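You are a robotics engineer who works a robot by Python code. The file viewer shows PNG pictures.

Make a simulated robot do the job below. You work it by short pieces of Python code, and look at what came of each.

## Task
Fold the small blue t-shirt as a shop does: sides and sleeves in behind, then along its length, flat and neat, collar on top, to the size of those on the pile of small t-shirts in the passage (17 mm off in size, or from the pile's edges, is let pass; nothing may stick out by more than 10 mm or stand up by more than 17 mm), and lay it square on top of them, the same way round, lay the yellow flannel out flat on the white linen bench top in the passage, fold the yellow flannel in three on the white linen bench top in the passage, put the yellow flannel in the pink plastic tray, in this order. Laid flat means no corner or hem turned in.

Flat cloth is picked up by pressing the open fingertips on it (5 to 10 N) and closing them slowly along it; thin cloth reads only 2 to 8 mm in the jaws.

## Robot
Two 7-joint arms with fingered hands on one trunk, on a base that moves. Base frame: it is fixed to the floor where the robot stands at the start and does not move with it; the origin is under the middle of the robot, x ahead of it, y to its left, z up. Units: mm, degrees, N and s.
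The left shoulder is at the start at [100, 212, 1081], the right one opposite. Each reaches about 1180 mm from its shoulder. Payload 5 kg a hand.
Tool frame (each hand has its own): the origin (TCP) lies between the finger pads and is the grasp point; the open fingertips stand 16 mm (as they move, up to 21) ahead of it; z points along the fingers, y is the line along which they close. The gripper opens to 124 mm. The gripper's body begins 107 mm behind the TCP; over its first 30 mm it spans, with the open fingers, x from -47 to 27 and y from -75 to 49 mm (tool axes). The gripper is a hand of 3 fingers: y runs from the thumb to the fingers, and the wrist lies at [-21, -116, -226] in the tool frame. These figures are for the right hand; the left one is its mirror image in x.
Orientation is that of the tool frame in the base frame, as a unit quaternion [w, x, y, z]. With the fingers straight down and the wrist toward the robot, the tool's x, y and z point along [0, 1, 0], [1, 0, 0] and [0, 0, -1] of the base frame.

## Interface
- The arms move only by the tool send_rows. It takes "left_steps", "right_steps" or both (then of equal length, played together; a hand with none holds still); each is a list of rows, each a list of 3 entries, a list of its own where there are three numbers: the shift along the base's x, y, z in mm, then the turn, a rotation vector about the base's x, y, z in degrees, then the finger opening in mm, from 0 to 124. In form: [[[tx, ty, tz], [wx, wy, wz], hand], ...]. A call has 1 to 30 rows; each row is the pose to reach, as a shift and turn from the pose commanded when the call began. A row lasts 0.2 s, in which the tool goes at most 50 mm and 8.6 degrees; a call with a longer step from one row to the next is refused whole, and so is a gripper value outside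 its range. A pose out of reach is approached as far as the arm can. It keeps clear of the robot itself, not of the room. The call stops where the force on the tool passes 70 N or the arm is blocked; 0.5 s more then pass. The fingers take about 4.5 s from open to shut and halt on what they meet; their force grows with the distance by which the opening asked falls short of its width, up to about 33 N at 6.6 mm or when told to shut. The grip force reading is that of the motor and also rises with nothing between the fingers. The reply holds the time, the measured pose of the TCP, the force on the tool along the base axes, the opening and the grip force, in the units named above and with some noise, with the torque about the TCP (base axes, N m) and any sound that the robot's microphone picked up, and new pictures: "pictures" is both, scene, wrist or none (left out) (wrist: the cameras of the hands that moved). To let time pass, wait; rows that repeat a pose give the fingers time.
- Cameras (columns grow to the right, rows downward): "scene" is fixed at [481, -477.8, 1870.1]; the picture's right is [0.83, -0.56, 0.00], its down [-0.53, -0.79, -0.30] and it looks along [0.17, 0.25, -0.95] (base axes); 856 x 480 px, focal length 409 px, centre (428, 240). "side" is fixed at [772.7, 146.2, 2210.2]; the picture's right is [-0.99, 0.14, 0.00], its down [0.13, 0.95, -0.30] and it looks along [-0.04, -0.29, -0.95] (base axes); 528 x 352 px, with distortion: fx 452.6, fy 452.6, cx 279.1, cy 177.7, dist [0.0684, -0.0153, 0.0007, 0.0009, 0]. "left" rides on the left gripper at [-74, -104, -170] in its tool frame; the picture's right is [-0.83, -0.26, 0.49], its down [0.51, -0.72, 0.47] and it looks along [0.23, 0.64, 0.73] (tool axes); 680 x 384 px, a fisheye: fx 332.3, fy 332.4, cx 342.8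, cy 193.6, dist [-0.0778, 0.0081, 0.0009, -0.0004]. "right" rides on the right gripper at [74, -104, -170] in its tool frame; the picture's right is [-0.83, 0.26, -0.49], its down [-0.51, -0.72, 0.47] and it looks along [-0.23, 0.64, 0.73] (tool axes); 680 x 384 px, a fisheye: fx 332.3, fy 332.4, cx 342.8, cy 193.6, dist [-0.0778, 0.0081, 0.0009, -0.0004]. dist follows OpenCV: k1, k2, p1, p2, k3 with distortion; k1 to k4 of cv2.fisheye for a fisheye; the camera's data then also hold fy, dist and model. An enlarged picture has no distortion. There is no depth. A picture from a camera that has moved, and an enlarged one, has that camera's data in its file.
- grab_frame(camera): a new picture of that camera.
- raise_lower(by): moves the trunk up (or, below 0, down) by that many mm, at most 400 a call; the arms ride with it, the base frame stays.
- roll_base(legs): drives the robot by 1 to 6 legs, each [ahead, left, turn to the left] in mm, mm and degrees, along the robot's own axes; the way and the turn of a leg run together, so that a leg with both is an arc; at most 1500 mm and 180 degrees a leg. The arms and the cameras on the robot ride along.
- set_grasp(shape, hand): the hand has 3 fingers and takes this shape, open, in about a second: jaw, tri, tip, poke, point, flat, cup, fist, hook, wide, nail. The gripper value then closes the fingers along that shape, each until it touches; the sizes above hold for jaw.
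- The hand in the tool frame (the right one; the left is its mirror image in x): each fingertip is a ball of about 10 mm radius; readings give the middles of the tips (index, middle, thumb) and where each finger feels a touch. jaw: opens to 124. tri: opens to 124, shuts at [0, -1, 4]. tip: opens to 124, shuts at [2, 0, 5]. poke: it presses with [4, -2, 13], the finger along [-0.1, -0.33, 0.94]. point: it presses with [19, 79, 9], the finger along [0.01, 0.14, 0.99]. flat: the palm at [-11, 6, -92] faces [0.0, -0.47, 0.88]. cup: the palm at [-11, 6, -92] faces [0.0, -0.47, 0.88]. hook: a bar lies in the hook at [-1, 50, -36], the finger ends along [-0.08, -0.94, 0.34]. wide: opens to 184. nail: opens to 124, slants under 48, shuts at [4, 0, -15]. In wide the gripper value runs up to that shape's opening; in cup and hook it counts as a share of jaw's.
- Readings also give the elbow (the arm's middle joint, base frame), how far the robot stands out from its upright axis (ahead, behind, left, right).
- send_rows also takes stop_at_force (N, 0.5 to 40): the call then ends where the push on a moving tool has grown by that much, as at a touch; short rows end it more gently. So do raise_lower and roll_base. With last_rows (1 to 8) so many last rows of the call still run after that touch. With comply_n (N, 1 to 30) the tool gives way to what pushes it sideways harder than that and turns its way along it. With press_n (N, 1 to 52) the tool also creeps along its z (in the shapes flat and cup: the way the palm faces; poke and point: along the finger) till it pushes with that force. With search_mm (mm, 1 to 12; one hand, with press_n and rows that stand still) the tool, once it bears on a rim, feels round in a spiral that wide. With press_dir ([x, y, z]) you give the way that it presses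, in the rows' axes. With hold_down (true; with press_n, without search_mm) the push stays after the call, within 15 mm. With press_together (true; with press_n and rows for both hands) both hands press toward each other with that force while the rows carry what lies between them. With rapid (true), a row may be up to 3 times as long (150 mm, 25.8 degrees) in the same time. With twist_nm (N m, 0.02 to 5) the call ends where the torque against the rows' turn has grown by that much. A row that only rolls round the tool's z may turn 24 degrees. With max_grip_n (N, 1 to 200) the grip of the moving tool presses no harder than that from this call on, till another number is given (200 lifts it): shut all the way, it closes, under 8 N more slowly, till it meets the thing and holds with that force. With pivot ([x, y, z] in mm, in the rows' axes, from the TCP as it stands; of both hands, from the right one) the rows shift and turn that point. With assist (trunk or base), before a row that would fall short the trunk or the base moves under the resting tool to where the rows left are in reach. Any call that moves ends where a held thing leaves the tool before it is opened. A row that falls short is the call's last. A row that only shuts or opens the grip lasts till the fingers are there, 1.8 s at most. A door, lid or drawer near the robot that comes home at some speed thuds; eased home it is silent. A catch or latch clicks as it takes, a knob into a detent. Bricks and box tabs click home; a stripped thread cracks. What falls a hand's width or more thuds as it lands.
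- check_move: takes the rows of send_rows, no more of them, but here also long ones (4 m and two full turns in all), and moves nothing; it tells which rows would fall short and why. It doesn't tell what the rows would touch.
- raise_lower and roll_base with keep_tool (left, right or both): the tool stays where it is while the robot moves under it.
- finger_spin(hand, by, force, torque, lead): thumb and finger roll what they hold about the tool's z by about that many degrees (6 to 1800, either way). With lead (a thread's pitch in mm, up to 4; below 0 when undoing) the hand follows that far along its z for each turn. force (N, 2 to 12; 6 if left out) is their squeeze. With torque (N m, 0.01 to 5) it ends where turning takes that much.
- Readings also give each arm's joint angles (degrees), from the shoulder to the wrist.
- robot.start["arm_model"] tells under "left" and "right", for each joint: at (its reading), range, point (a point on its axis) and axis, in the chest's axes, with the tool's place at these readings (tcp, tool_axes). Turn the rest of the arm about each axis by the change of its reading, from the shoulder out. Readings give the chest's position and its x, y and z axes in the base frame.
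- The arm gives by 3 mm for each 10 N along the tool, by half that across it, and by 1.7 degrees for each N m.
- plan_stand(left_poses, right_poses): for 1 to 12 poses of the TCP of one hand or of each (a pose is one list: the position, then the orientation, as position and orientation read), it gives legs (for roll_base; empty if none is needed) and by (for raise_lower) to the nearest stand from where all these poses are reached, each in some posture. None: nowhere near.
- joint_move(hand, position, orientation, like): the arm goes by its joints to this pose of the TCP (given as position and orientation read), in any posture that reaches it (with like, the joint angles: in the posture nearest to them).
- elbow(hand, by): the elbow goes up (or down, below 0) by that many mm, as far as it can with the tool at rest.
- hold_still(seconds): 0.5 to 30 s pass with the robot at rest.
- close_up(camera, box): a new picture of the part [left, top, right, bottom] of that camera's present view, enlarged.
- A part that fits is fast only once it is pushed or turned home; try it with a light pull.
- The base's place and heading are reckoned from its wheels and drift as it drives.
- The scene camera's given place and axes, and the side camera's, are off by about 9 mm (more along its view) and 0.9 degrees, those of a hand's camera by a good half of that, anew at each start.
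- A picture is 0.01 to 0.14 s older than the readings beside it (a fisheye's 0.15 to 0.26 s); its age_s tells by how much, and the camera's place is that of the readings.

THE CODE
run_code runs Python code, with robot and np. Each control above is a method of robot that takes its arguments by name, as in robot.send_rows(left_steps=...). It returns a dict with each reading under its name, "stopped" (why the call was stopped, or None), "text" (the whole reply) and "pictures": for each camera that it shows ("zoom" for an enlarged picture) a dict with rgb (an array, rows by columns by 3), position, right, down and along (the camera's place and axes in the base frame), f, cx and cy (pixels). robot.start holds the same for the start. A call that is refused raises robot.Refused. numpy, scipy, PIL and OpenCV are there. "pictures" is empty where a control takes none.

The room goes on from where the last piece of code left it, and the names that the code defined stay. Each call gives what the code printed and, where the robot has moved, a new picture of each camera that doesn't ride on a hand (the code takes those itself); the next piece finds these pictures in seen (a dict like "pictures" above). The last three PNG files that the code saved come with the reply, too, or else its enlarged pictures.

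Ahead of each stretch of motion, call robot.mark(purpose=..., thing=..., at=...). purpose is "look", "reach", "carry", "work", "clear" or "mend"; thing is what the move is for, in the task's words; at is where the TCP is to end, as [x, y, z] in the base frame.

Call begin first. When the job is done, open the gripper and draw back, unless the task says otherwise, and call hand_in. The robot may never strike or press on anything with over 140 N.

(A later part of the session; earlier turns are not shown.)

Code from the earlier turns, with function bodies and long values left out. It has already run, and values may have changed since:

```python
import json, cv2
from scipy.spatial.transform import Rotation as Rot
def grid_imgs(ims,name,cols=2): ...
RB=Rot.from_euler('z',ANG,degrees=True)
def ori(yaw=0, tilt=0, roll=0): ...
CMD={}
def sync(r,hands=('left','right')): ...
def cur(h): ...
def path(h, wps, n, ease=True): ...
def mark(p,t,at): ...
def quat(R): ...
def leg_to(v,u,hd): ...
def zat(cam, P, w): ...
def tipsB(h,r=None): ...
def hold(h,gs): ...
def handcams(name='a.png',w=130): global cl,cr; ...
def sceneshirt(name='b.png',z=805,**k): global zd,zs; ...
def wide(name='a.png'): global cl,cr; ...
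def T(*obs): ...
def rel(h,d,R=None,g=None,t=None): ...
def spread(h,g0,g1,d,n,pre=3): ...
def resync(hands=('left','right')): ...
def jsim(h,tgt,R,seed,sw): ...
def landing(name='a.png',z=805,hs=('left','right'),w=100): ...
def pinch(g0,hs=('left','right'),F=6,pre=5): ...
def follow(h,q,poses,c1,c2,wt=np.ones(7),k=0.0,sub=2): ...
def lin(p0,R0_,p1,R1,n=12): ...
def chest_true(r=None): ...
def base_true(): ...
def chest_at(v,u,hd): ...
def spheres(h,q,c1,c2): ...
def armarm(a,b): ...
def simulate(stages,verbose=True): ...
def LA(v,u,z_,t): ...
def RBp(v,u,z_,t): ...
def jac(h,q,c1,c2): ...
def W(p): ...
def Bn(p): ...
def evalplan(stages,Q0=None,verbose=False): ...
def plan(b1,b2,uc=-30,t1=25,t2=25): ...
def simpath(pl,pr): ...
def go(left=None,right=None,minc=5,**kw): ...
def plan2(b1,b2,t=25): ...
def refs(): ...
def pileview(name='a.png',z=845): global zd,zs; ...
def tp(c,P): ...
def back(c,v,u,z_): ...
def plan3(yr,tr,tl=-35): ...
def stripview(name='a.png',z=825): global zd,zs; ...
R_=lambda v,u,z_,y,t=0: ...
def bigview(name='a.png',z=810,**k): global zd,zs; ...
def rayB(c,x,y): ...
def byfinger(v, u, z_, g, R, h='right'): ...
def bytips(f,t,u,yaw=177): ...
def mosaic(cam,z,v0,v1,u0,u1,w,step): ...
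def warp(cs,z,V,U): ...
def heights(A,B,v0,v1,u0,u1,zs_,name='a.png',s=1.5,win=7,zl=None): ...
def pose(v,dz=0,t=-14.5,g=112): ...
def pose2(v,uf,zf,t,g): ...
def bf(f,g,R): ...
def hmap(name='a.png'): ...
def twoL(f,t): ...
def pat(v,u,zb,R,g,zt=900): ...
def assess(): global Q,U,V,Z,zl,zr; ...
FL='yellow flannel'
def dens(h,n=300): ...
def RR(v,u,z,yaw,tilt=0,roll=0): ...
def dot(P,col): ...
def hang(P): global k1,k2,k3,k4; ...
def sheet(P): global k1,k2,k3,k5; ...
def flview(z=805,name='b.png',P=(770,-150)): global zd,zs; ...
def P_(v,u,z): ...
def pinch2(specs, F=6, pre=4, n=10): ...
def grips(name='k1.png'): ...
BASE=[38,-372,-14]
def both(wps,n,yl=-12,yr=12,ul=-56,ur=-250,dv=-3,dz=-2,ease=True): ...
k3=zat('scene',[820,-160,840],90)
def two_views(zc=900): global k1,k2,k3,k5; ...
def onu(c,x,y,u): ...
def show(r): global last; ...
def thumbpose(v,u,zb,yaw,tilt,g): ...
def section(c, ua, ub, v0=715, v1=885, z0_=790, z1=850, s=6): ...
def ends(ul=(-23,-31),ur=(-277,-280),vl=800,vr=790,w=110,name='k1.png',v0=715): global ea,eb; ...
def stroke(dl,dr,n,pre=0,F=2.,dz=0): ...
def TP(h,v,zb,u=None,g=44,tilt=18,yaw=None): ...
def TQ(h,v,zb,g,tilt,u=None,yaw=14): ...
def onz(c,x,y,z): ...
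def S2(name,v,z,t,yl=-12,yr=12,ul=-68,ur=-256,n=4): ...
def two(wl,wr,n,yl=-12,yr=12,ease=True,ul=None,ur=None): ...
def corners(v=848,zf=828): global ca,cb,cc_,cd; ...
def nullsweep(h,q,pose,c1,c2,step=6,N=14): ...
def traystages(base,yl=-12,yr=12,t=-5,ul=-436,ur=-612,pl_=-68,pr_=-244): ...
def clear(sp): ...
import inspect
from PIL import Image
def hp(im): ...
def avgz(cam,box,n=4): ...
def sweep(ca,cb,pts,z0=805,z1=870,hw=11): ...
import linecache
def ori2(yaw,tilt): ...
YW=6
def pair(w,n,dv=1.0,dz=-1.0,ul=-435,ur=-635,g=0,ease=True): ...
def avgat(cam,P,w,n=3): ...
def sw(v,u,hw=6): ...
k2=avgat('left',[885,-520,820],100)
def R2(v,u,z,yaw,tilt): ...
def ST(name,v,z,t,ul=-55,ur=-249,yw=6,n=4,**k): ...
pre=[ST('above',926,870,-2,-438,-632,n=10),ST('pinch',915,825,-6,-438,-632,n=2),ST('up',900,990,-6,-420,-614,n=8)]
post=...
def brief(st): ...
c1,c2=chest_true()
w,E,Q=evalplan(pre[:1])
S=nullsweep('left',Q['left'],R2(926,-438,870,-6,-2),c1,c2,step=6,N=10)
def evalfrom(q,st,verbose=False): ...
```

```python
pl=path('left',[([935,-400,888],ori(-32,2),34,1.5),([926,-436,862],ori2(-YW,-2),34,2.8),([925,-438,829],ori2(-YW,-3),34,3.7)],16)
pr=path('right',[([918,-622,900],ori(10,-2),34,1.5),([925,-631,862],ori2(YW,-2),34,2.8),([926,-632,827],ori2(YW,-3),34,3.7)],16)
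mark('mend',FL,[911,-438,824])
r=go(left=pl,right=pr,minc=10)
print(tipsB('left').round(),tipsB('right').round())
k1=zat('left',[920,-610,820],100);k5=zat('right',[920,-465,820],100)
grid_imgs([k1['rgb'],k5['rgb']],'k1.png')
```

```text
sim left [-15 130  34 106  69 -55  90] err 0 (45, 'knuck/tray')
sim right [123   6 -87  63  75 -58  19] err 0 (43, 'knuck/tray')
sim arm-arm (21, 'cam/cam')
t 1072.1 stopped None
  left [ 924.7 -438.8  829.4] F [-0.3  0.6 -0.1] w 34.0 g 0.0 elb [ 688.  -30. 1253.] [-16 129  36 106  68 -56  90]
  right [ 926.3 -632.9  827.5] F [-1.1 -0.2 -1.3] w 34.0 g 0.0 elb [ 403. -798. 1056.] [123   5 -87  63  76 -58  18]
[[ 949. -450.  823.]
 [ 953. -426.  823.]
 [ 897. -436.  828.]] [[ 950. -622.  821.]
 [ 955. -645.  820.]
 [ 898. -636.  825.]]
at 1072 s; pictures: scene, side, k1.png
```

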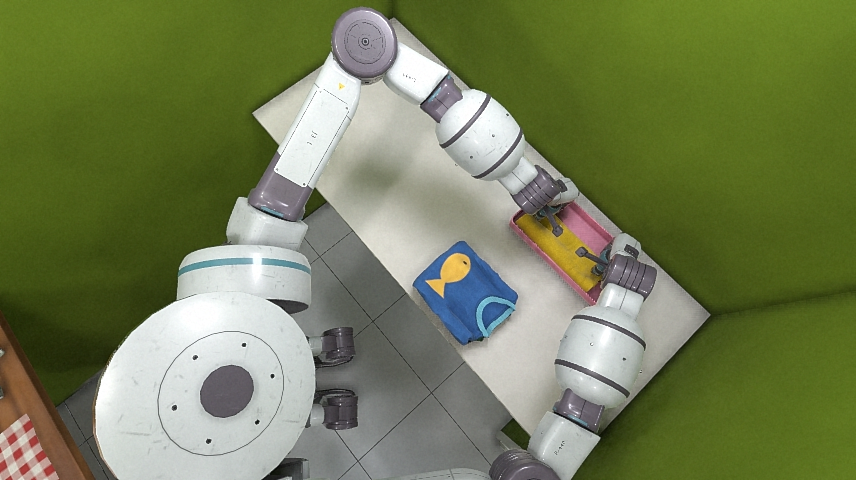

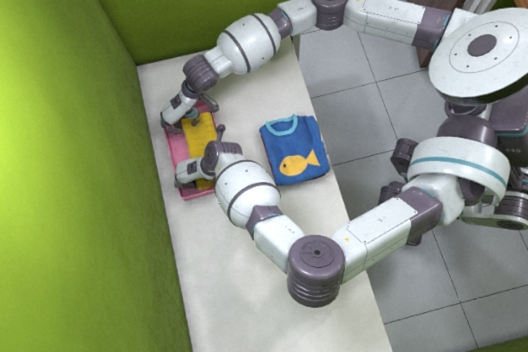

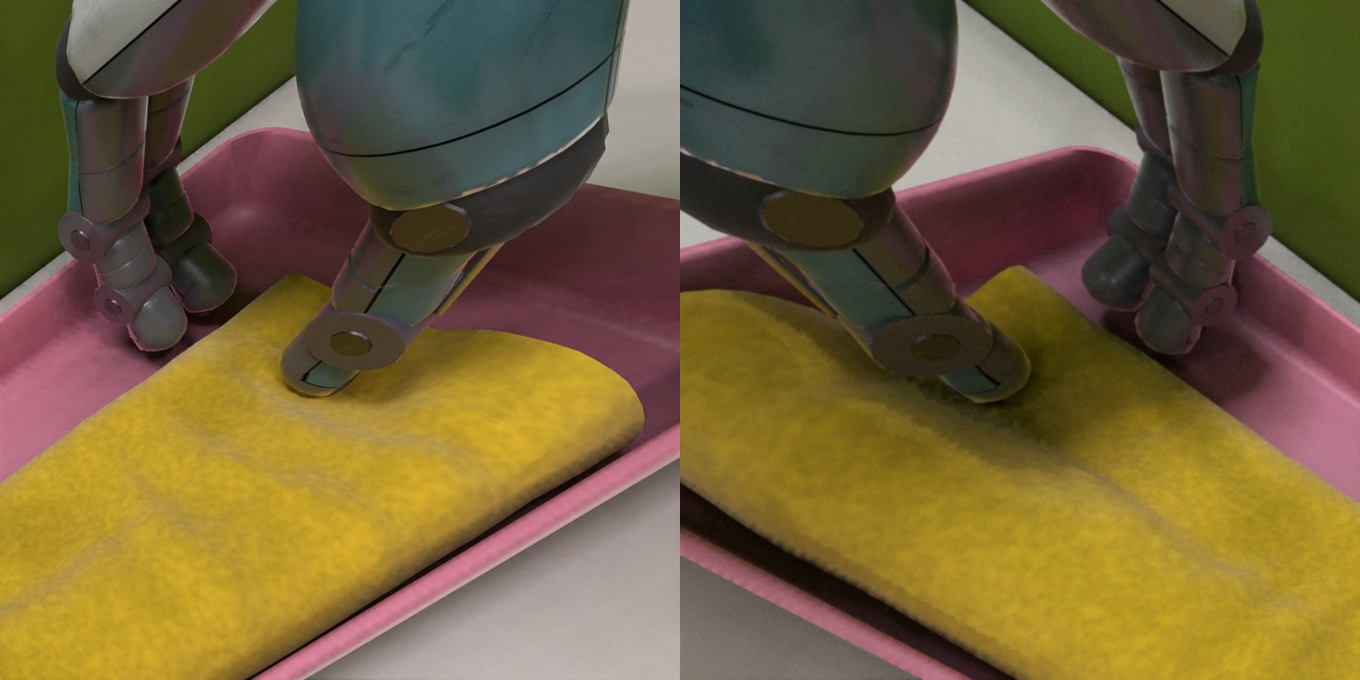

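```python
spec={}
for h,yw in(('left',-YW),('right',YW)):
    p,R,g=cur(h); R=ori2(yw,-6); y=RB.inv().apply(R.apply([0,1,0])); y[2]=0
    spec[h]=(p+[-1,0,-4],R,34.,y*9)
mark('mend',FL,spec['left'][0]+spec['left'][3])
r=pinch2(spec,F=4,pre=3,n=8)
print(tipsB('left').round(),tipsB('right').round())
k1=zat('left',[910,-590,820],120);k5=zat('right',[910,-480,820],120)
grid_imgs([k1['rgb'],k5['rgb']],'k1.png')
d2=zat('side',[895,-412,820],22)
Image.fromarray(d2['rgb']).resize((1056,704),Image.BICUBIC).save('k2.png')
flview(z=820,P=(890,-540))
```

```text
t 1075.2 stopped None
  left [ 931.5 -440.4  823.5] F [ 0.  -0.7  4.6] w 5.5 g 32.3 elb [ 692.  -37. 1250.] [-18 130  36 103  73 -54  86]
  right [ 932.9 -632.2  821.3] F [-1.4 -1.1  5. ] w 5.9 g 33.1 elb [ 417. -778. 1054.] [123   2 -86  57  78 -61  15]
[[ 942. -444.  818.]
 [ 942. -426.  819.]
 [ 925. -438.  823.]] [[ 941. -614.  817.]
 [ 943. -647.  817.]
 [ 926. -629.  821.]]
at 1075 s; pictures: scene, side, k1.png, k2.png, b.png
```

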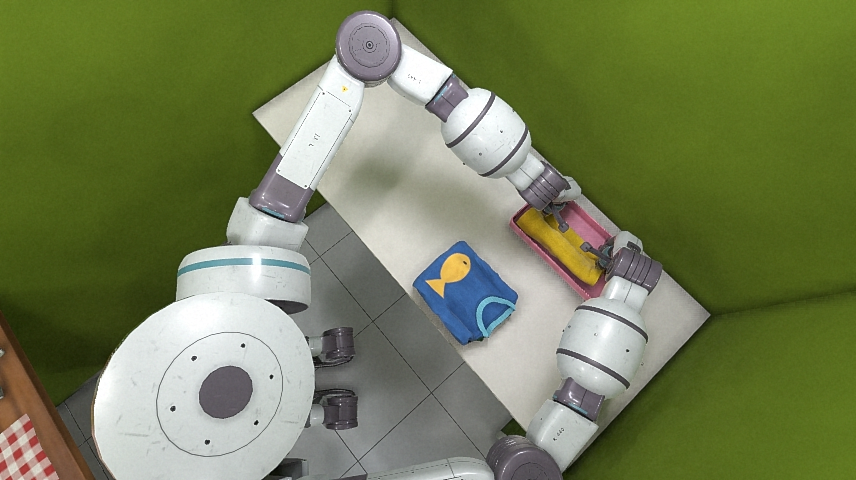

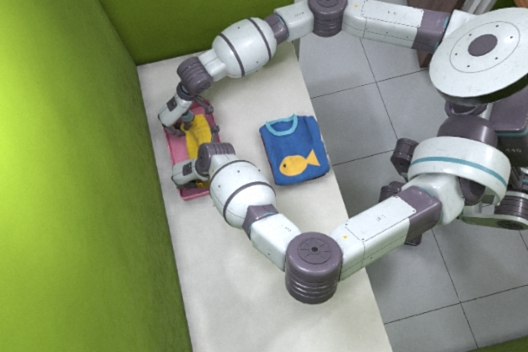

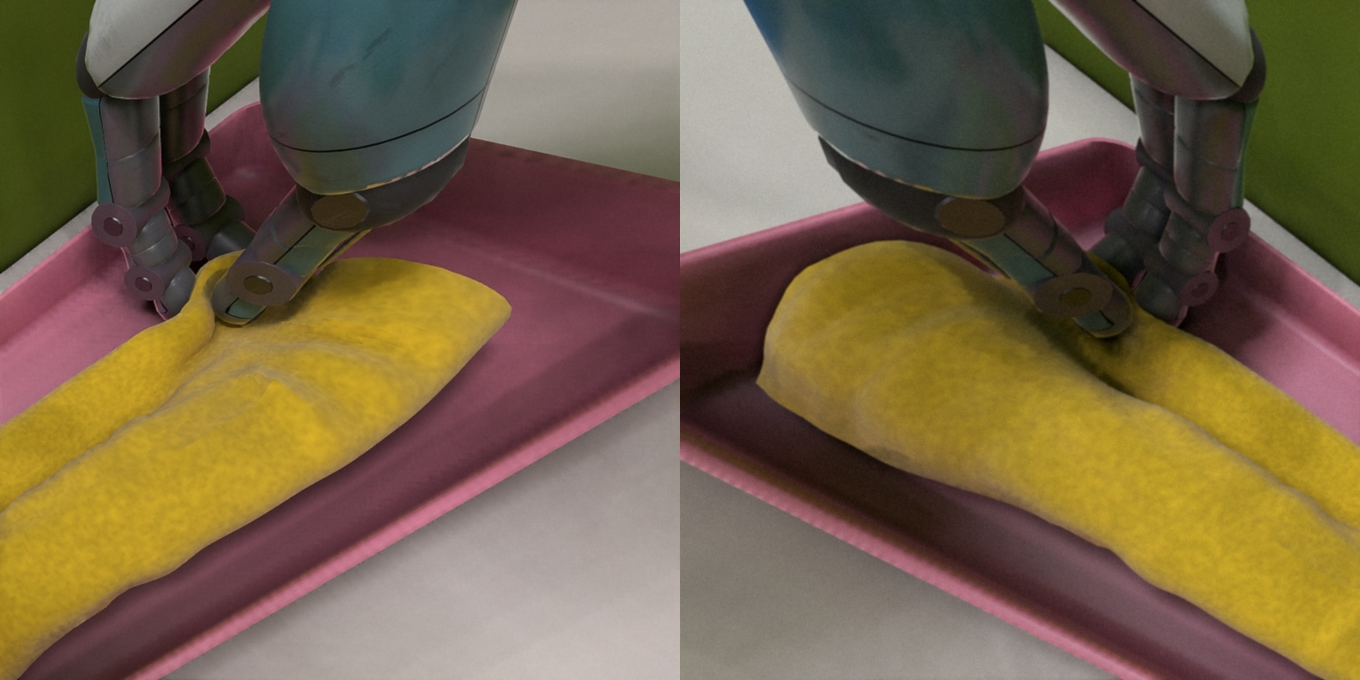

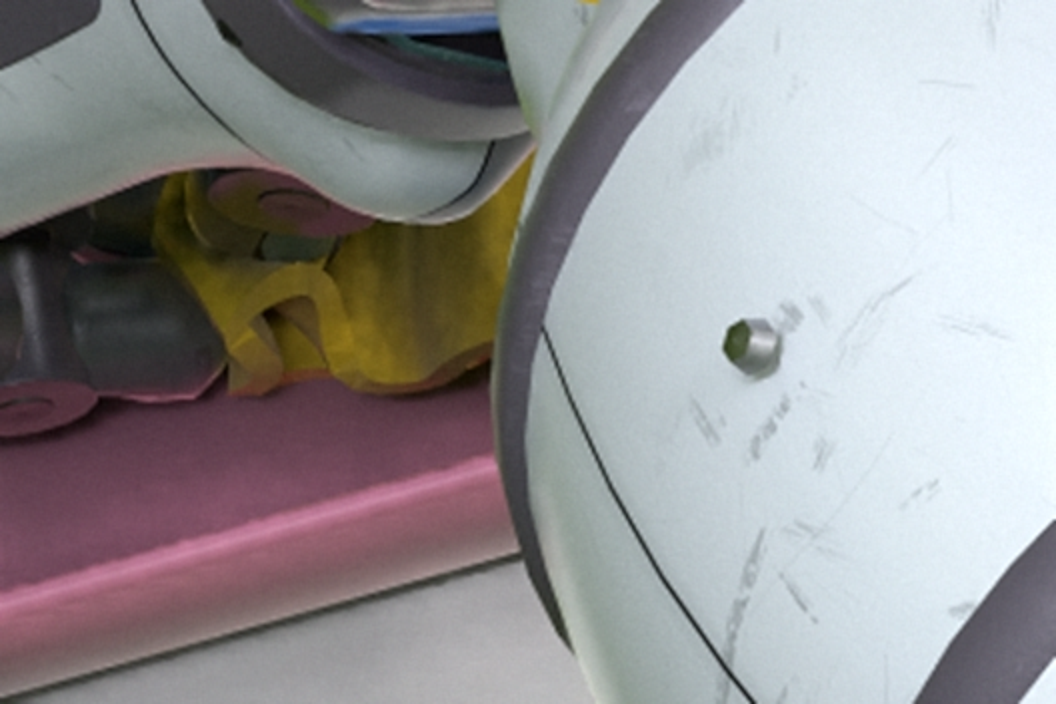

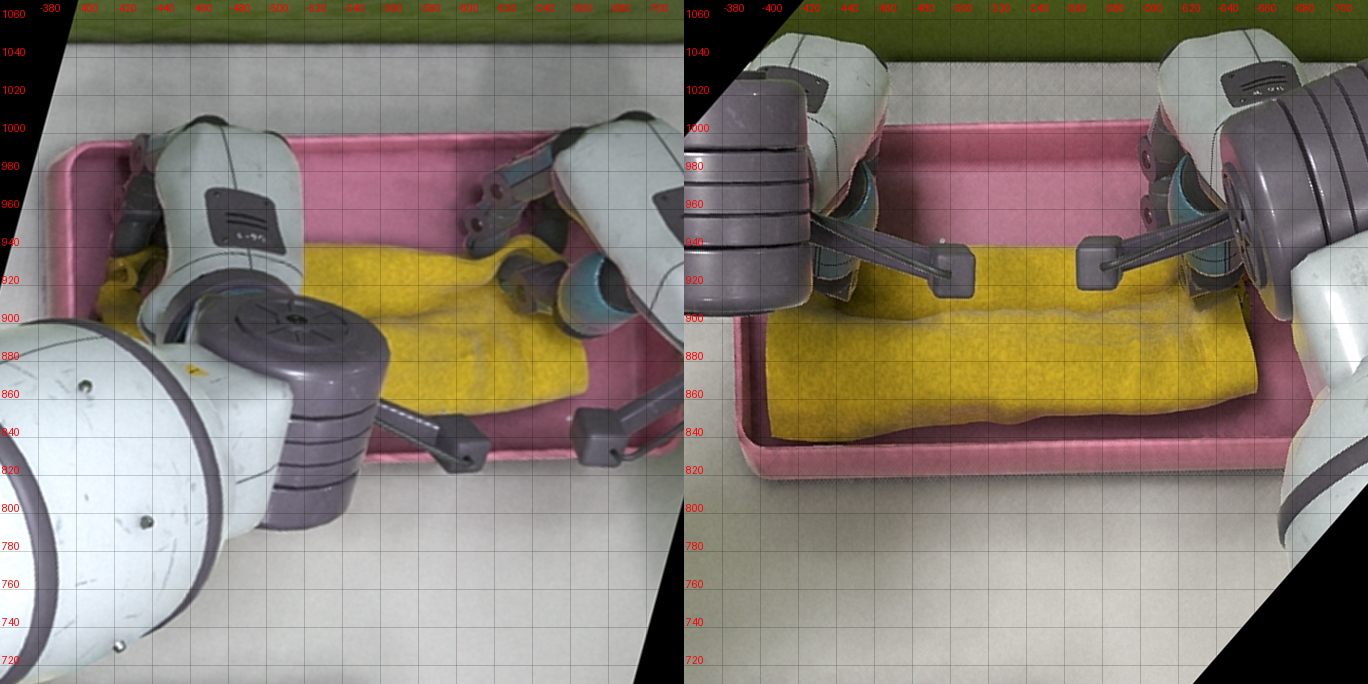

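```python
pl=path('left',[([918,-440,880],ori2(-YW,-6),0,1),([895,-432,965],ori2(-YW,-5),0,2.3),([870,-385,1000],ori2(-YW,-4),0,3.3)],11)
pr=path('right',[([919,-632,879],ori2(YW,-6),0,1),([896,-625,965],ori2(YW,-5),0,2.3),([871,-578,1000],ori2(YW,-4),0,3.3)],11)
mark('mend',FL,pl[-1][0])
r=go(left=pl,right=pr,minc=15)
def hangviews(v,u,z):
    global k1,k5,k2,k3
    k1=zat('left',[v,u-50,z],125);k5=zat('right',[v,u+50,z],125);k2=zat('side',[v,u+60,z],55);k3=zat('scene',[v,u,z],85)
    grid_imgs([k1['rgb'],k5['rgb']],'k1.png');grid_imgs([cv2.resize(k2['rgb'],(720,480),interpolation=cv2.INTER_CUBIC),k3['rgb']],'k2.png')
hangviews(870,-482,930)
```

```text
sim left [  4 121  37 114  82 -70  77] err 0 (48, 'knuck/tray')
sim right [134   8 -82  74  80 -71  27] err 0 (46, 'knuck/tray')
sim arm-arm (18, 'cam/cam')
t 1077.9 stopped None
  left [ 870.2 -383.3  997. ] F [-0.1  0.4 -0.4] w 3.6 g 32.7 elb [ 627.   64. 1289.] [  4 121  37 114  82 -70  77]
  right [ 870.7 -577.   996.2] F [-0.9  0.7 -2.2] w 1.1 g 33.3 elb [ 389. -813. 1143.] [133   8 -82  75  80 -71  28]
at 1078 s; pictures: scene, side, k1.png, k2.png
```

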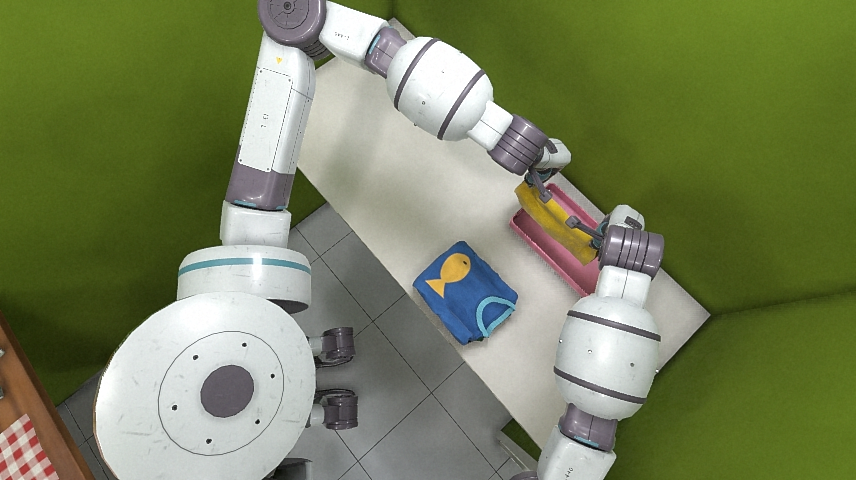

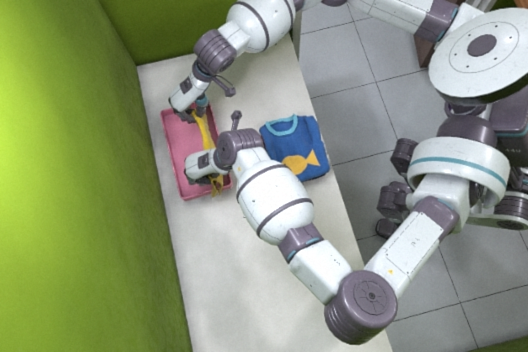

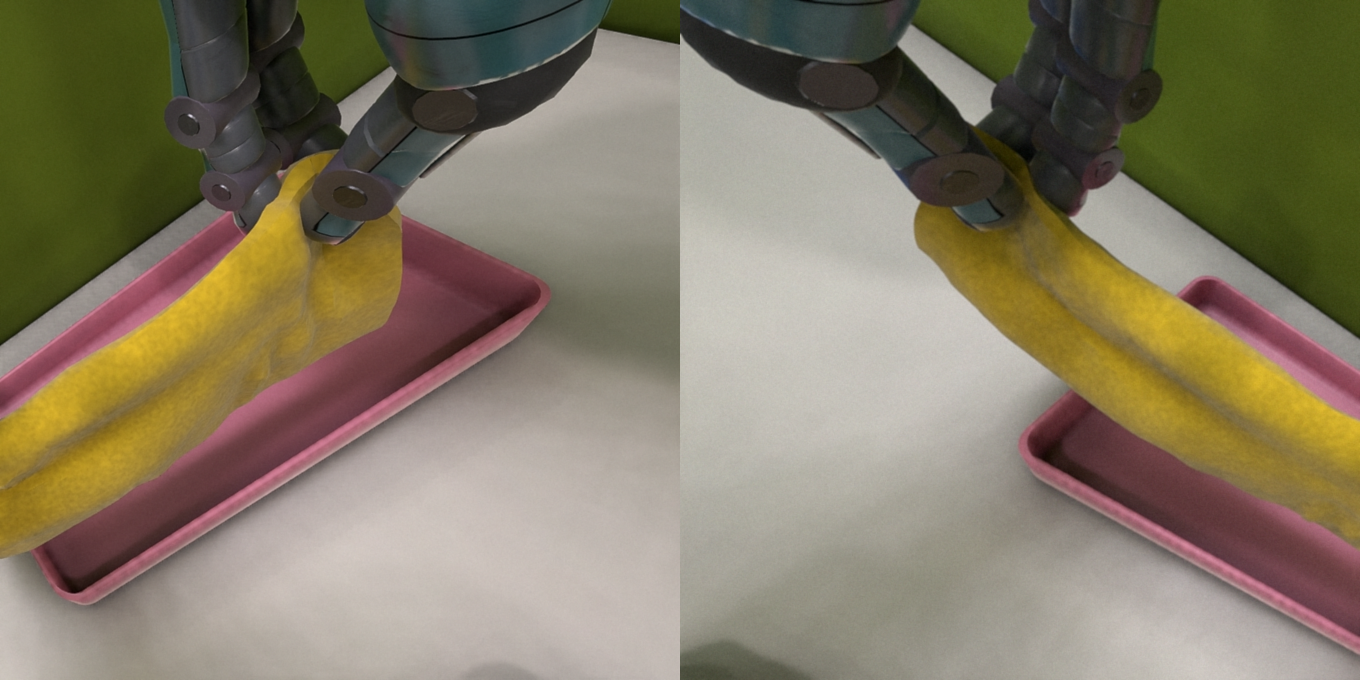

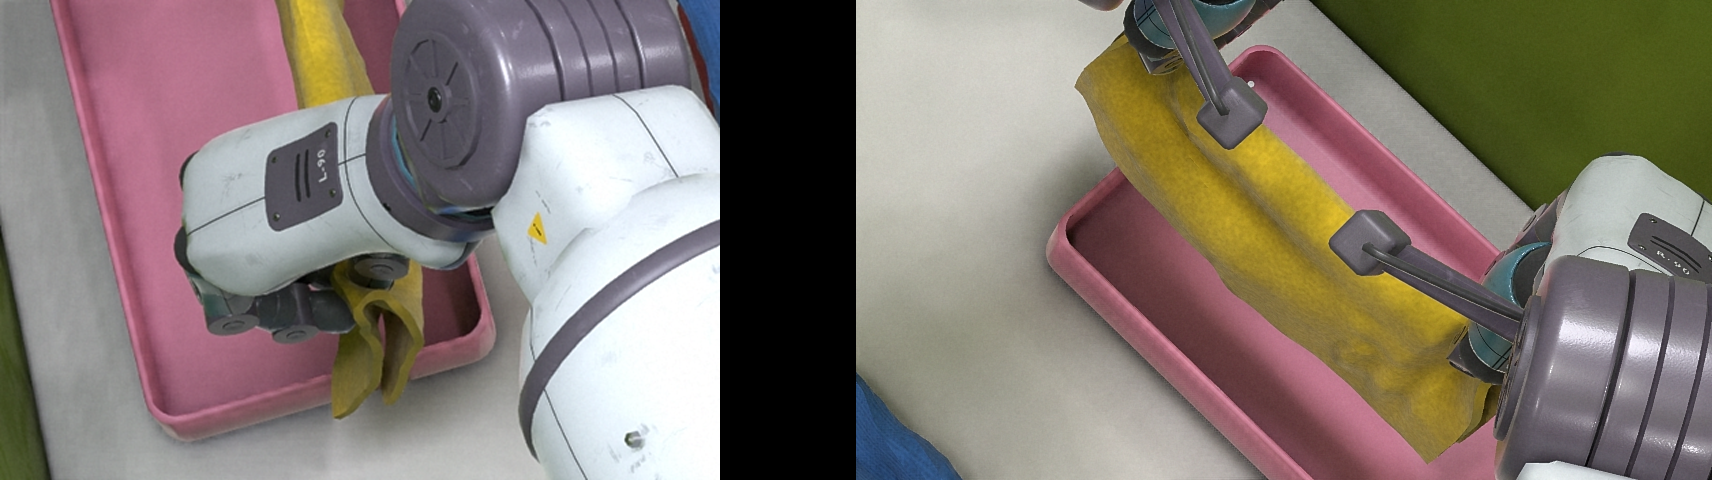

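```python
d=avgat('side',[865,-360,930],22);c=avgat('scene',[865,-355,920],30);c2=avgat('scene',[865,-600,920],30)
Image.fromarray(d['rgb']).resize((1056,704),Image.BICUBIC).save('k2.png');print(d['rgb'].shape)
grid_imgs([c['rgb'],c2['rgb']],'k3.png')
l1=avgat('left',[865,-370,900],70);r1=avgat('right',[865,-590,900],70)
grid_imgs([l1['rgb'],r1['rgb']],'k1.png')
```

```text
(354, 528, 3)
at 1080 s; pictures: k2.png, k3.png, k1.png
```

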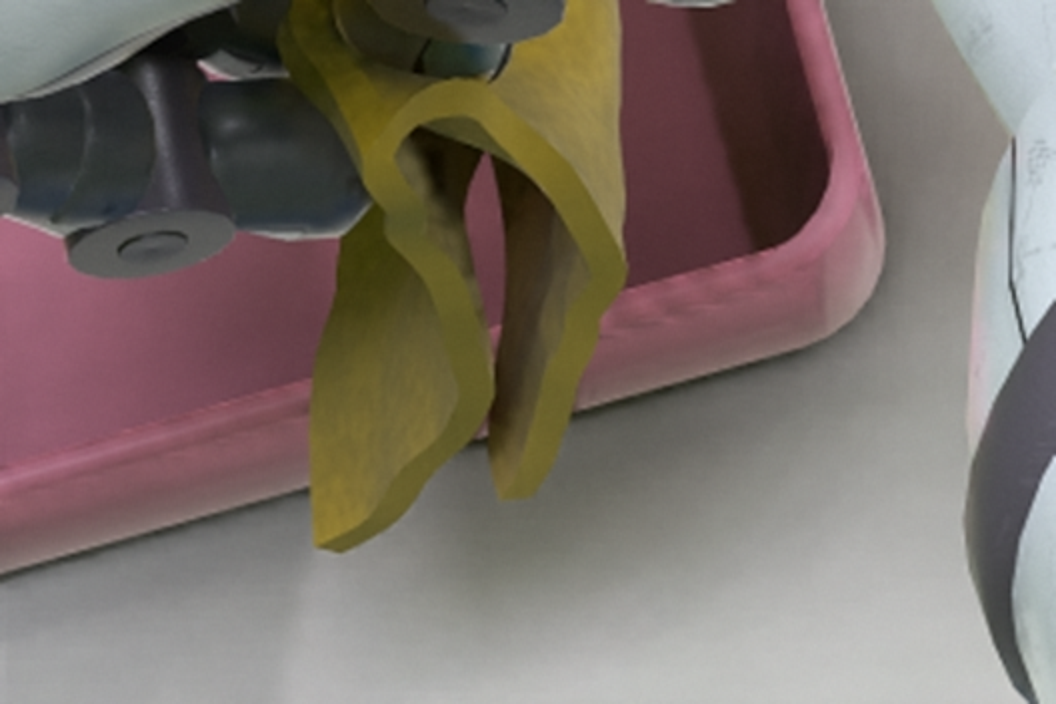

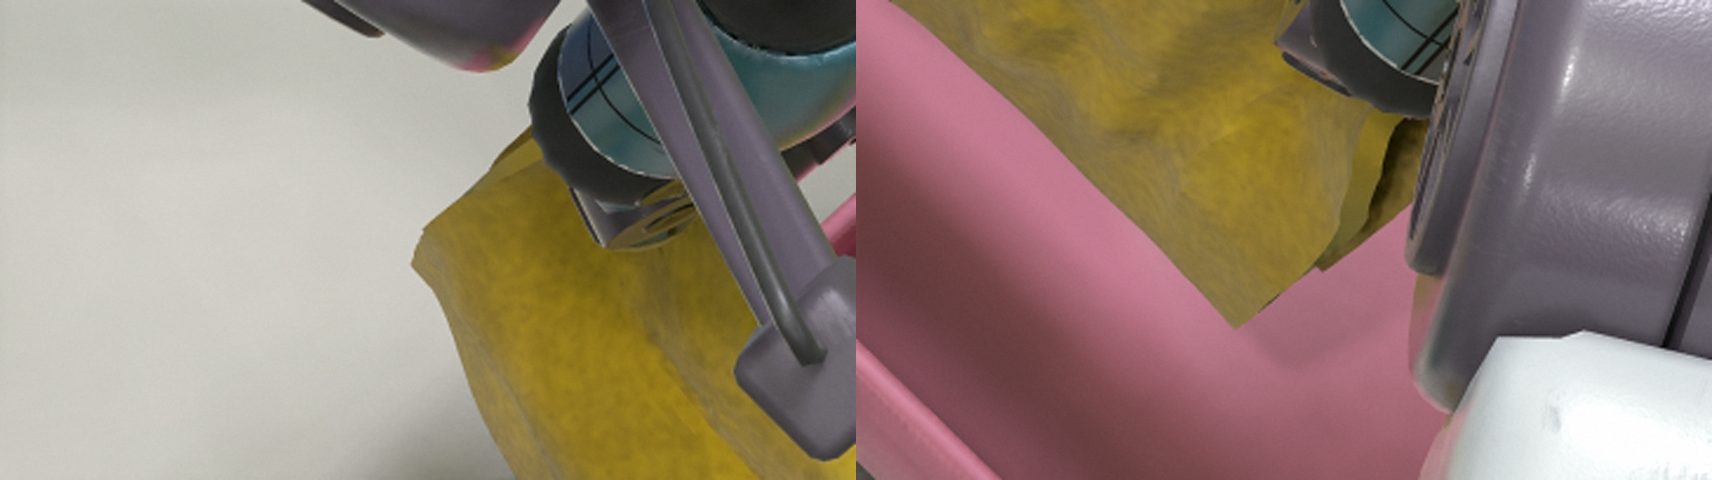

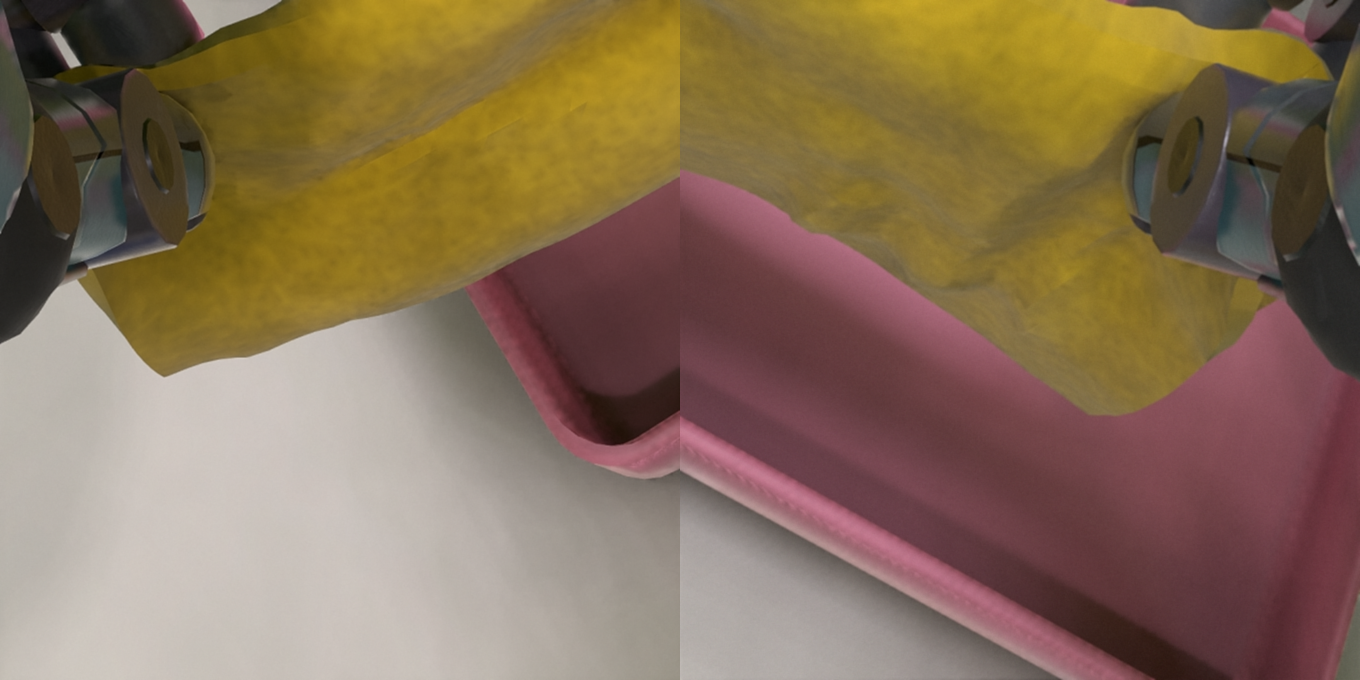

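```python
print('near L',T((d,257.5,250),(c,412,264)),T((d,257.5,250),(l1,165,376)))
print('kink L',T((d,310,140),(c,425,230)))
print('near R',T((c2,381,328),(r1,430,414)))
for u in(-350,-355,-360): print(u,'far L',onu(d,165,275,u),'near L',onu(d,257.5,250,u))
print('far R',[onu(c2,466,268,u) for u in(-600,-605)])
print(tipsB('left').round(),tipsB('right').round())
```

```text
near L (array([ 873.2, -352.1,  894.7]), [1.0, 1.0]) (array([ 868.7, -343.7,  919.2]), [4.0, 4.0])
kink L (array([ 851.8, -359. ,  951.7]), [0.1, 0.1])
near R (array([ 850.9, -605.5,  915.4]), [1.2, 1.2])
-350 far L [ 897.1 -350.   903.2] near L [ 873.3 -350.   904.1]
-355 far L [ 898.4 -355.   886.7] near L [ 874.4 -355.   887.5]
-360 far L [ 899.8 -360.   870.1] near L [ 875.5 -360.   871. ]
far R [array([ 824.7, -600. , 1007.3]), array([ 854.2, -605. ,  945.2])]
[[ 882. -389.  990.]
 [ 881. -367.  992.]
 [ 863. -381.  997.]] [[ 883. -566.  990.]
 [ 880. -592.  991.]
 [ 863. -576.  995.]]
at 1080 s; pictures: none, as the robot has not moved
```

```python
def ride(h,base):
    b,hd=base_true();p,R,g=cur(h);t=base[2]-hd;Z=Rot.from_euler('z',t,degrees=True)
    return (Z.apply(p-b)+[base[0],base[1],0],Z*R)
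post=[ST('touch',620,935,-8,n=14),ST('lay',815,828,-4,n=10),ST('strokestart',725,822,0,n=6),ST('strokeend',950,822,0,n=12),ST('flatpinch',770,820,1,n=10),ST('hang',770,990,0,n=8),ST('far',888,864,34,n=10),ST('back',815,850,28),ST('down',808,828,-4,n=6),ST('pick',838,822,-4)]
st=[dict(name='drive',base=list(BASE),left=ride('left',BASE),right=ride('right',BASE),n=8),ST('mid',790,985,-6,-110,-304,n=16)]
print(ride('left',BASE)[0],ride('right',BASE)[0])
brief(st+post)
```

```text
[ 847.70871939 -269.98529646  997.        ] [ 895.30811248 -457.72660192  996.2       ]
drive       l [  4 121  37 114  81 -70  78] err 0 (122, 'knuck/back') elb [ 503  105 1289] | r [133   8 -82  75  80 -71  28] err 0 (26, 'elbow/Rwall') elb [ 485 -8
mid         l [ 21  89  34 119  78 -84  43] err 0 (69, 'elbow/Lwall') elb [ 407  226 1087] | r [137  -1 -85  87  73 -80  64] err 0 (40, 'elbow/Rwall') elb [ 506 -7
touch       l [  18   60   55  139   73 -110   34] err 0 (65, 'elbow/Lwall') elb [313 207 870] | r [136  -2 -86 109  72 -87  86] err 0 (104, 'elbow/Rwall') elb [ 510 -
lay         l [ 24  70  25 116  60 -80  32] err 0 (80, 'elbow/Lwall') elb [368 215 929] | r [128  -8 -95  82  62 -71  69] err 0 (83, 'knuck/bench') elb [ 526 -6
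strokestart l [ 13  57  40 131  54 -86  29] err 0 (50, 'barrel/bench') elb [285 202 849] | r [129  -4 -97 100  54 -76  84] err 0 (68, 'palm/pile') elb [ 520 -712
strokeend   l [ 58  70 -10  98  57 -72  26] err 0 (46, 'knuck/back') elb [455 175 942] | r [126 -17 -95  55  63 -61  54] err 0 (46, 'knuck/back') elb [ 532 -60
flatpinch   l [ 12  63  36 125  54 -79  32] err 0 (64, 'knuck/back') elb [312 217 892] | r [129  -5 -97  94  54 -73  80] err 0 (64, 'knuck/back') elb [ 522 -70
hang        l [ 20  76  45 122  70 -91  34] err 0 (65, 'elbow/Lwall') elb [373 230 987] | r [139  -5 -86  91  68 -80  72] err 0 (87, 'thumb/pile') elb [ 511 -70
far         l [ 19  56  29 122  27 -51  34] err 0 (7, 'barrel/bench') elb [309 188 835] | r [ 129   -7 -104   90   18  -68   95] err 0 (63, 'barrel/pile') elb [
back        l [ 10  53  37 130  32 -58  32] err 0 (8, 'barrel/bench') elb [260 195 831] | r [ 130   -5 -103  100   24  -74   95] err 0 (64, 'barrel/pile') elb [
down        l [ 14  74  30 117  62 -75  35] err 0 (33, 'barrel/bench') elb [359 230 967] | r [129  -7 -96  84  62 -71  71] err 0 (76, 'palm/pile') elb [ 526 -683
pick        l [ 16  80  24 113  64 -70  36] err 0 (65, 'elbow/Lwall') elb [ 380  230 1004] | r [128  -9 -96  78  63 -69  67] err 0 (77, 'knuck/bench') elb [ 528 -6
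((7, 'far left barrel/bench'), 0)
at 1080 s; pictures: none, as the robot has not moved
```

```python
pl=path('left',[([850,-300,1000],ori2(-YW,-5),0,1),([828,-215,998],ori2(-YW-5,-5),0,2)],8)
pr=path('right',[([843,-493,1000],ori2(YW,-5),0,1),([808,-407,998],ori2(YW-6,-5),0,2)],8)
mark('mend',FL,[760,-105,998])
r=go(left=pl,right=pr,minc=15)
st=[dict(name='drive',base=list(BASE),left=ride('left',BASE),right=ride('right',BASE),n=8)]
print(ride('left',BASE)[0],ride('right',BASE)[0])
brief(st+post[:2])
w,E,Q=evalplan(st);assert w[0]>35
r=robot.roll_base(legs=[leg_to(*BASE)]); show(r); sync(r); print(base_true())
CMD['left'][2]=0.;CMD['right'][2]=0.
print(cur('left')[0],cur('right')[0])
```

```text
sim left [ 25  88  33 123  74 -90  55] err 0 (89, 'elbow/Lwall')
sim right [137   0 -84  87  75 -77  54] err 0 (48, 'elbow/Rwall')
sim arm-arm (18, 'cam/cam')
t 1081.8 stopped None
  left [ 828.  -215.1  997.1] F [-0.4  0.1 -0.7] w 2.3 g 33.1 elb [ 563.  206. 1083.] [ 25  88  33 123  75 -90  55]
  right [ 808.6 -406.9  998.1] F [-1.2  1.  -1.9] w 1.1 g 33.8 elb [ 419. -758. 1176.] [137   0 -84  87  75 -77  54]
[ 765.76290738 -117.22360658  997.1       ] [ 793.67851146 -307.95128955  998.1       ]
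drive       l [ 25  88  33 124  74 -90  55] err 0 (69, 'elbow/Lwall') elb [ 406  226 1082] | r [137   0 -84  87  75 -77  54] err 0 (83, 'elbow/Rwall') elb [ 503 -7
touch       l [  21   59   54  139   72 -112   34] err 0 (67, 'elbow/Lwall') elb [319 200 860] | r [137  -2 -86 109  72 -86  86] err 0 (96, 'elbow/Rwall') elb [ 509 -7
lay         l [ 27  67  24 116  58 -83  30] err 0 (82, 'barrel/bench') elb [370 206 908] | r [129  -8 -95  83  62 -71  70] err 0 (83, 'knuck/bench') elb [ 526 -6
((67, 'touch left elbow/Lwall'), 0)
t 1083.8 stopped None
  left [ 766.7 -115.1  998.1] F [-0.3 -0.5 -0.1] w 0.0 g 33.2 elb [ 406.  229. 1085.] [ 25  89  33 123  75 -90  55]
  right [ 794.4 -305.   997.8] F [-1.2  0.7 -2. ] w 1.1 g 32.6 elb [ 505. -740. 1175.] [137   0 -84  87  75 -77  55]
(array([  36.09240952, -370.94861905,    0.        ]), np.float64(-13.6))
[ 766.71957346 -115.10306543  998.1       ] [ 794.44094275 -304.97466858  997.8       ]
at 1084 s; pictures: scene, side
```

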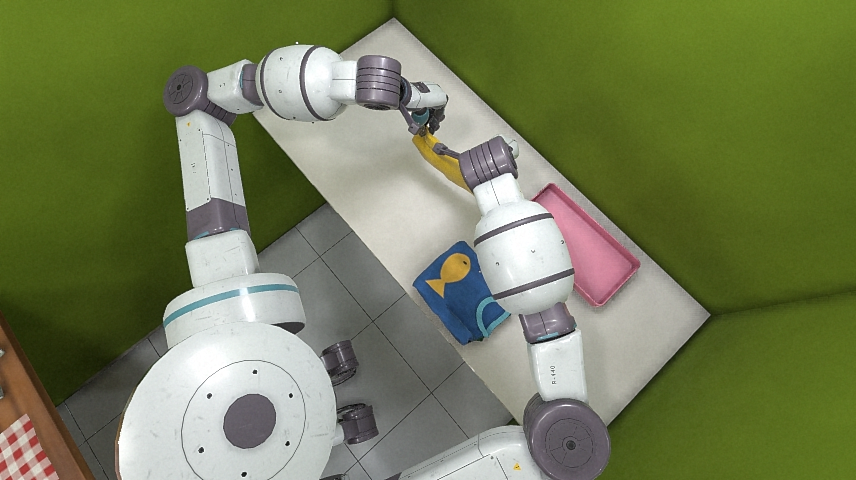

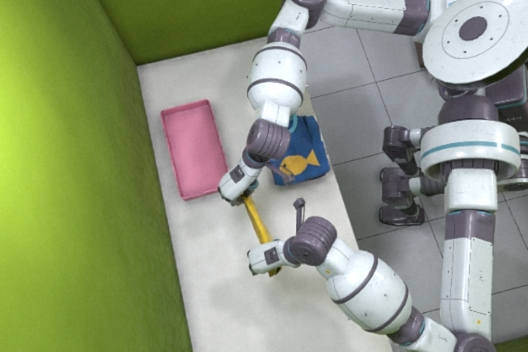

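```python
w=[(700,978,-4,1.5),(632,945,-6,2.8),(640,926,-8,3.3),(695,908,-12,4.3),(755,880,-14,5.4),(800,850,-10,6.4),(820,826,-3,7.2)]
pl,pr=pair(w,26,dv=0,dz=-2,ul=-56,ur=-248)
mark('mend',FL,pl[-1][0])
r=go(left=pl,right=pr,minc=15)
flview(z=808,P=(770,-150))
k1=zat('left',[760,-200,810],140);k5=zat('right',[760,-100,810],140)
grid_imgs([k1['rgb'],k5['rgb']],'k1.png')
```

```text
sim left [ 25  69  23 116  58 -80  31] err 0 (65, 'elbow/Lwall')
sim right [128  -8 -96  83  61 -70  70] err 0 (79, 'knuck/bench')
sim arm-arm (17, 'cam/cam')
t 1089.7 stopped None
  left [819.7 -56.4 825.9] F [-0.4 -0.6  0. ] w 0.0 g 32.8 elb [366. 237. 998.] [  9  78  32 116  63 -71  37]
  right [ 820.2 -247.2  823.1] F [-1.2  1.6 -2.3] w 0.8 g 33.2 elb [ 529. -679. 1075.] [126  -8 -93  82  58 -73  68]
at 1090 s; pictures: scene, side, b.png, k1.png
```

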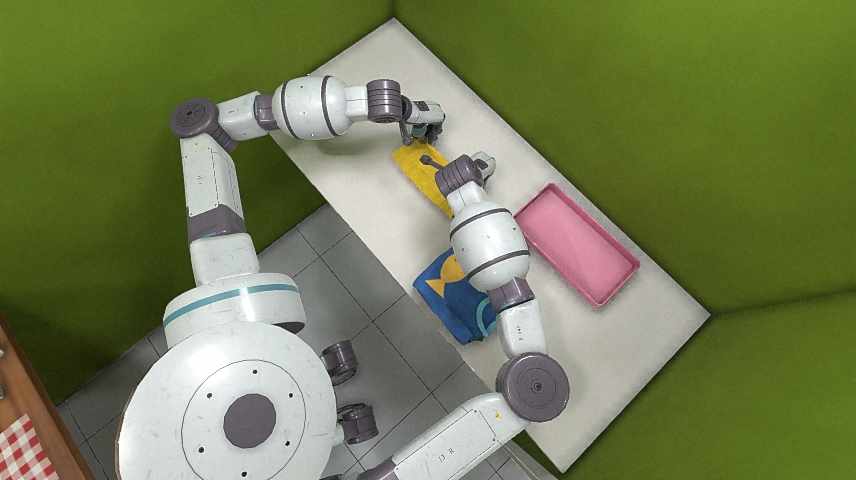

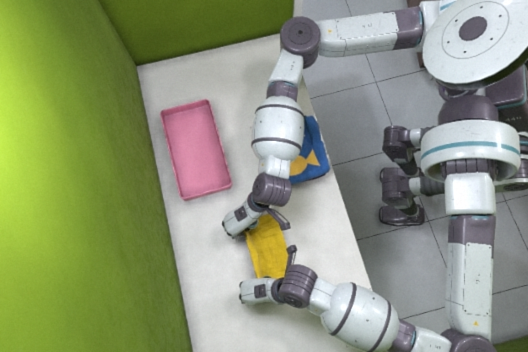

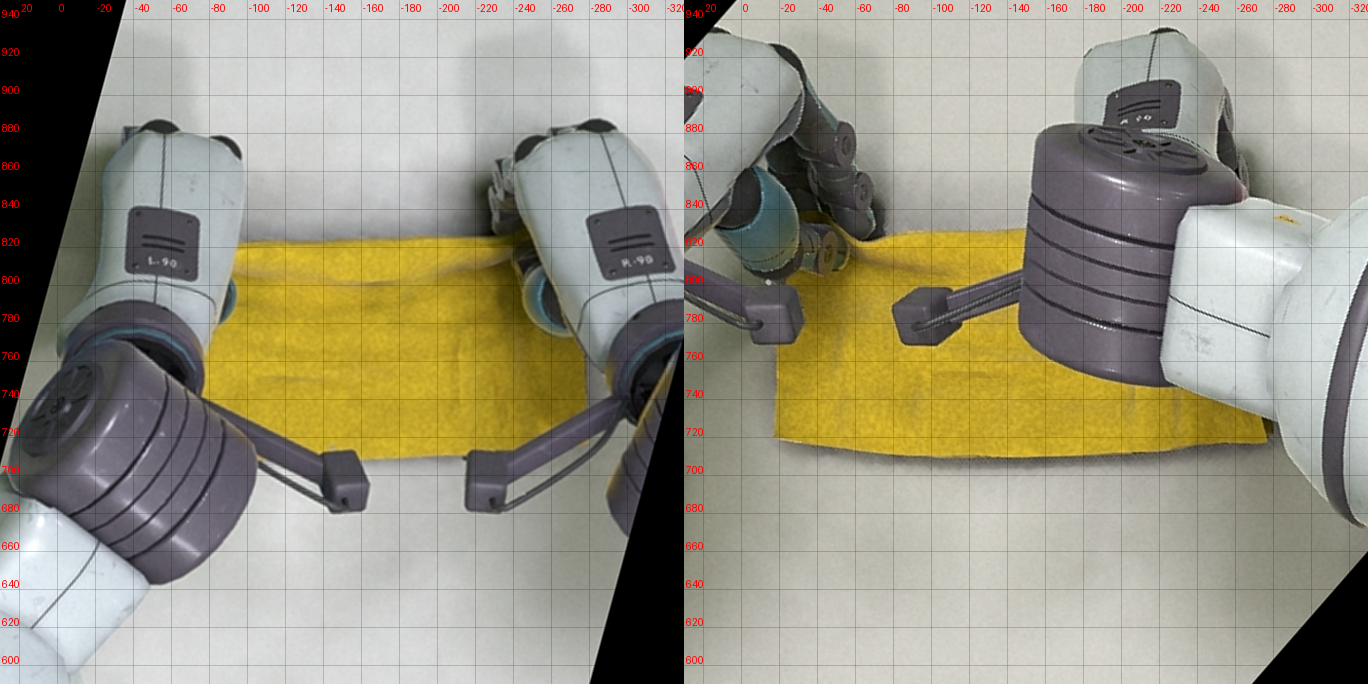

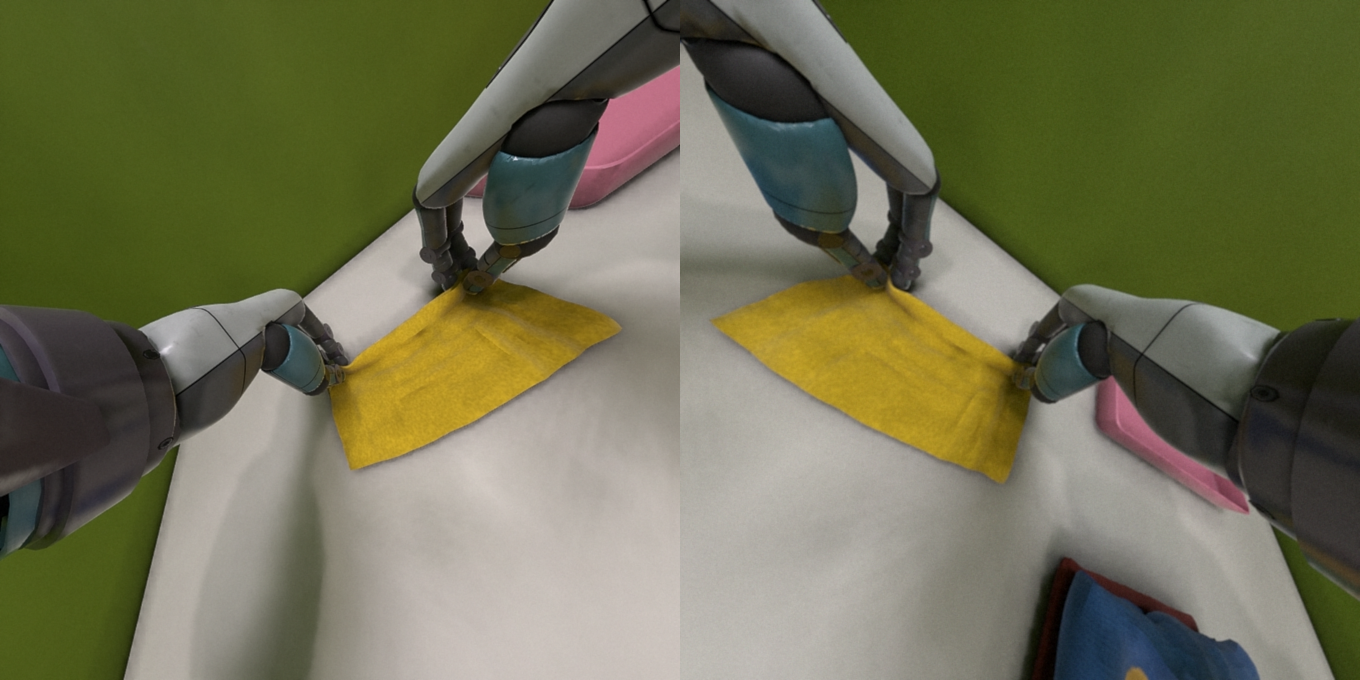

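```python
l1=avgat('left',[725,-260,808],60);r1=avgat('right',[725,-45,808],60)
l2=avgat('left',[725,-60,808],70);r2=avgat('right',[725,-250,808],70)
grid_imgs([l1['rgb'],r1['rgb'],l2['rgb'],r2['rgb']],'k1.png')
c=avgat('scene',[740,-90,808],45);Image.fromarray(c['rgb']).resize((1284,720),Image.BICUBIC).save('k3.png')
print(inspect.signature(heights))
A=[zat('left',[760,u,810],75) for u in(-60,-150,-240)];B=[zat('right',[760,u,810],75) for u in(-60,-150,-240)]
Z,Q,V,U=heights(A,B,690,830,-300,0,np.arange(798,845,1.5),name='a.png',s=2.0,win=4)
```

```text
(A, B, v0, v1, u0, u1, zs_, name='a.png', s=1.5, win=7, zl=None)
at 1090 s; pictures: k1.png, k3.png, a.png
```

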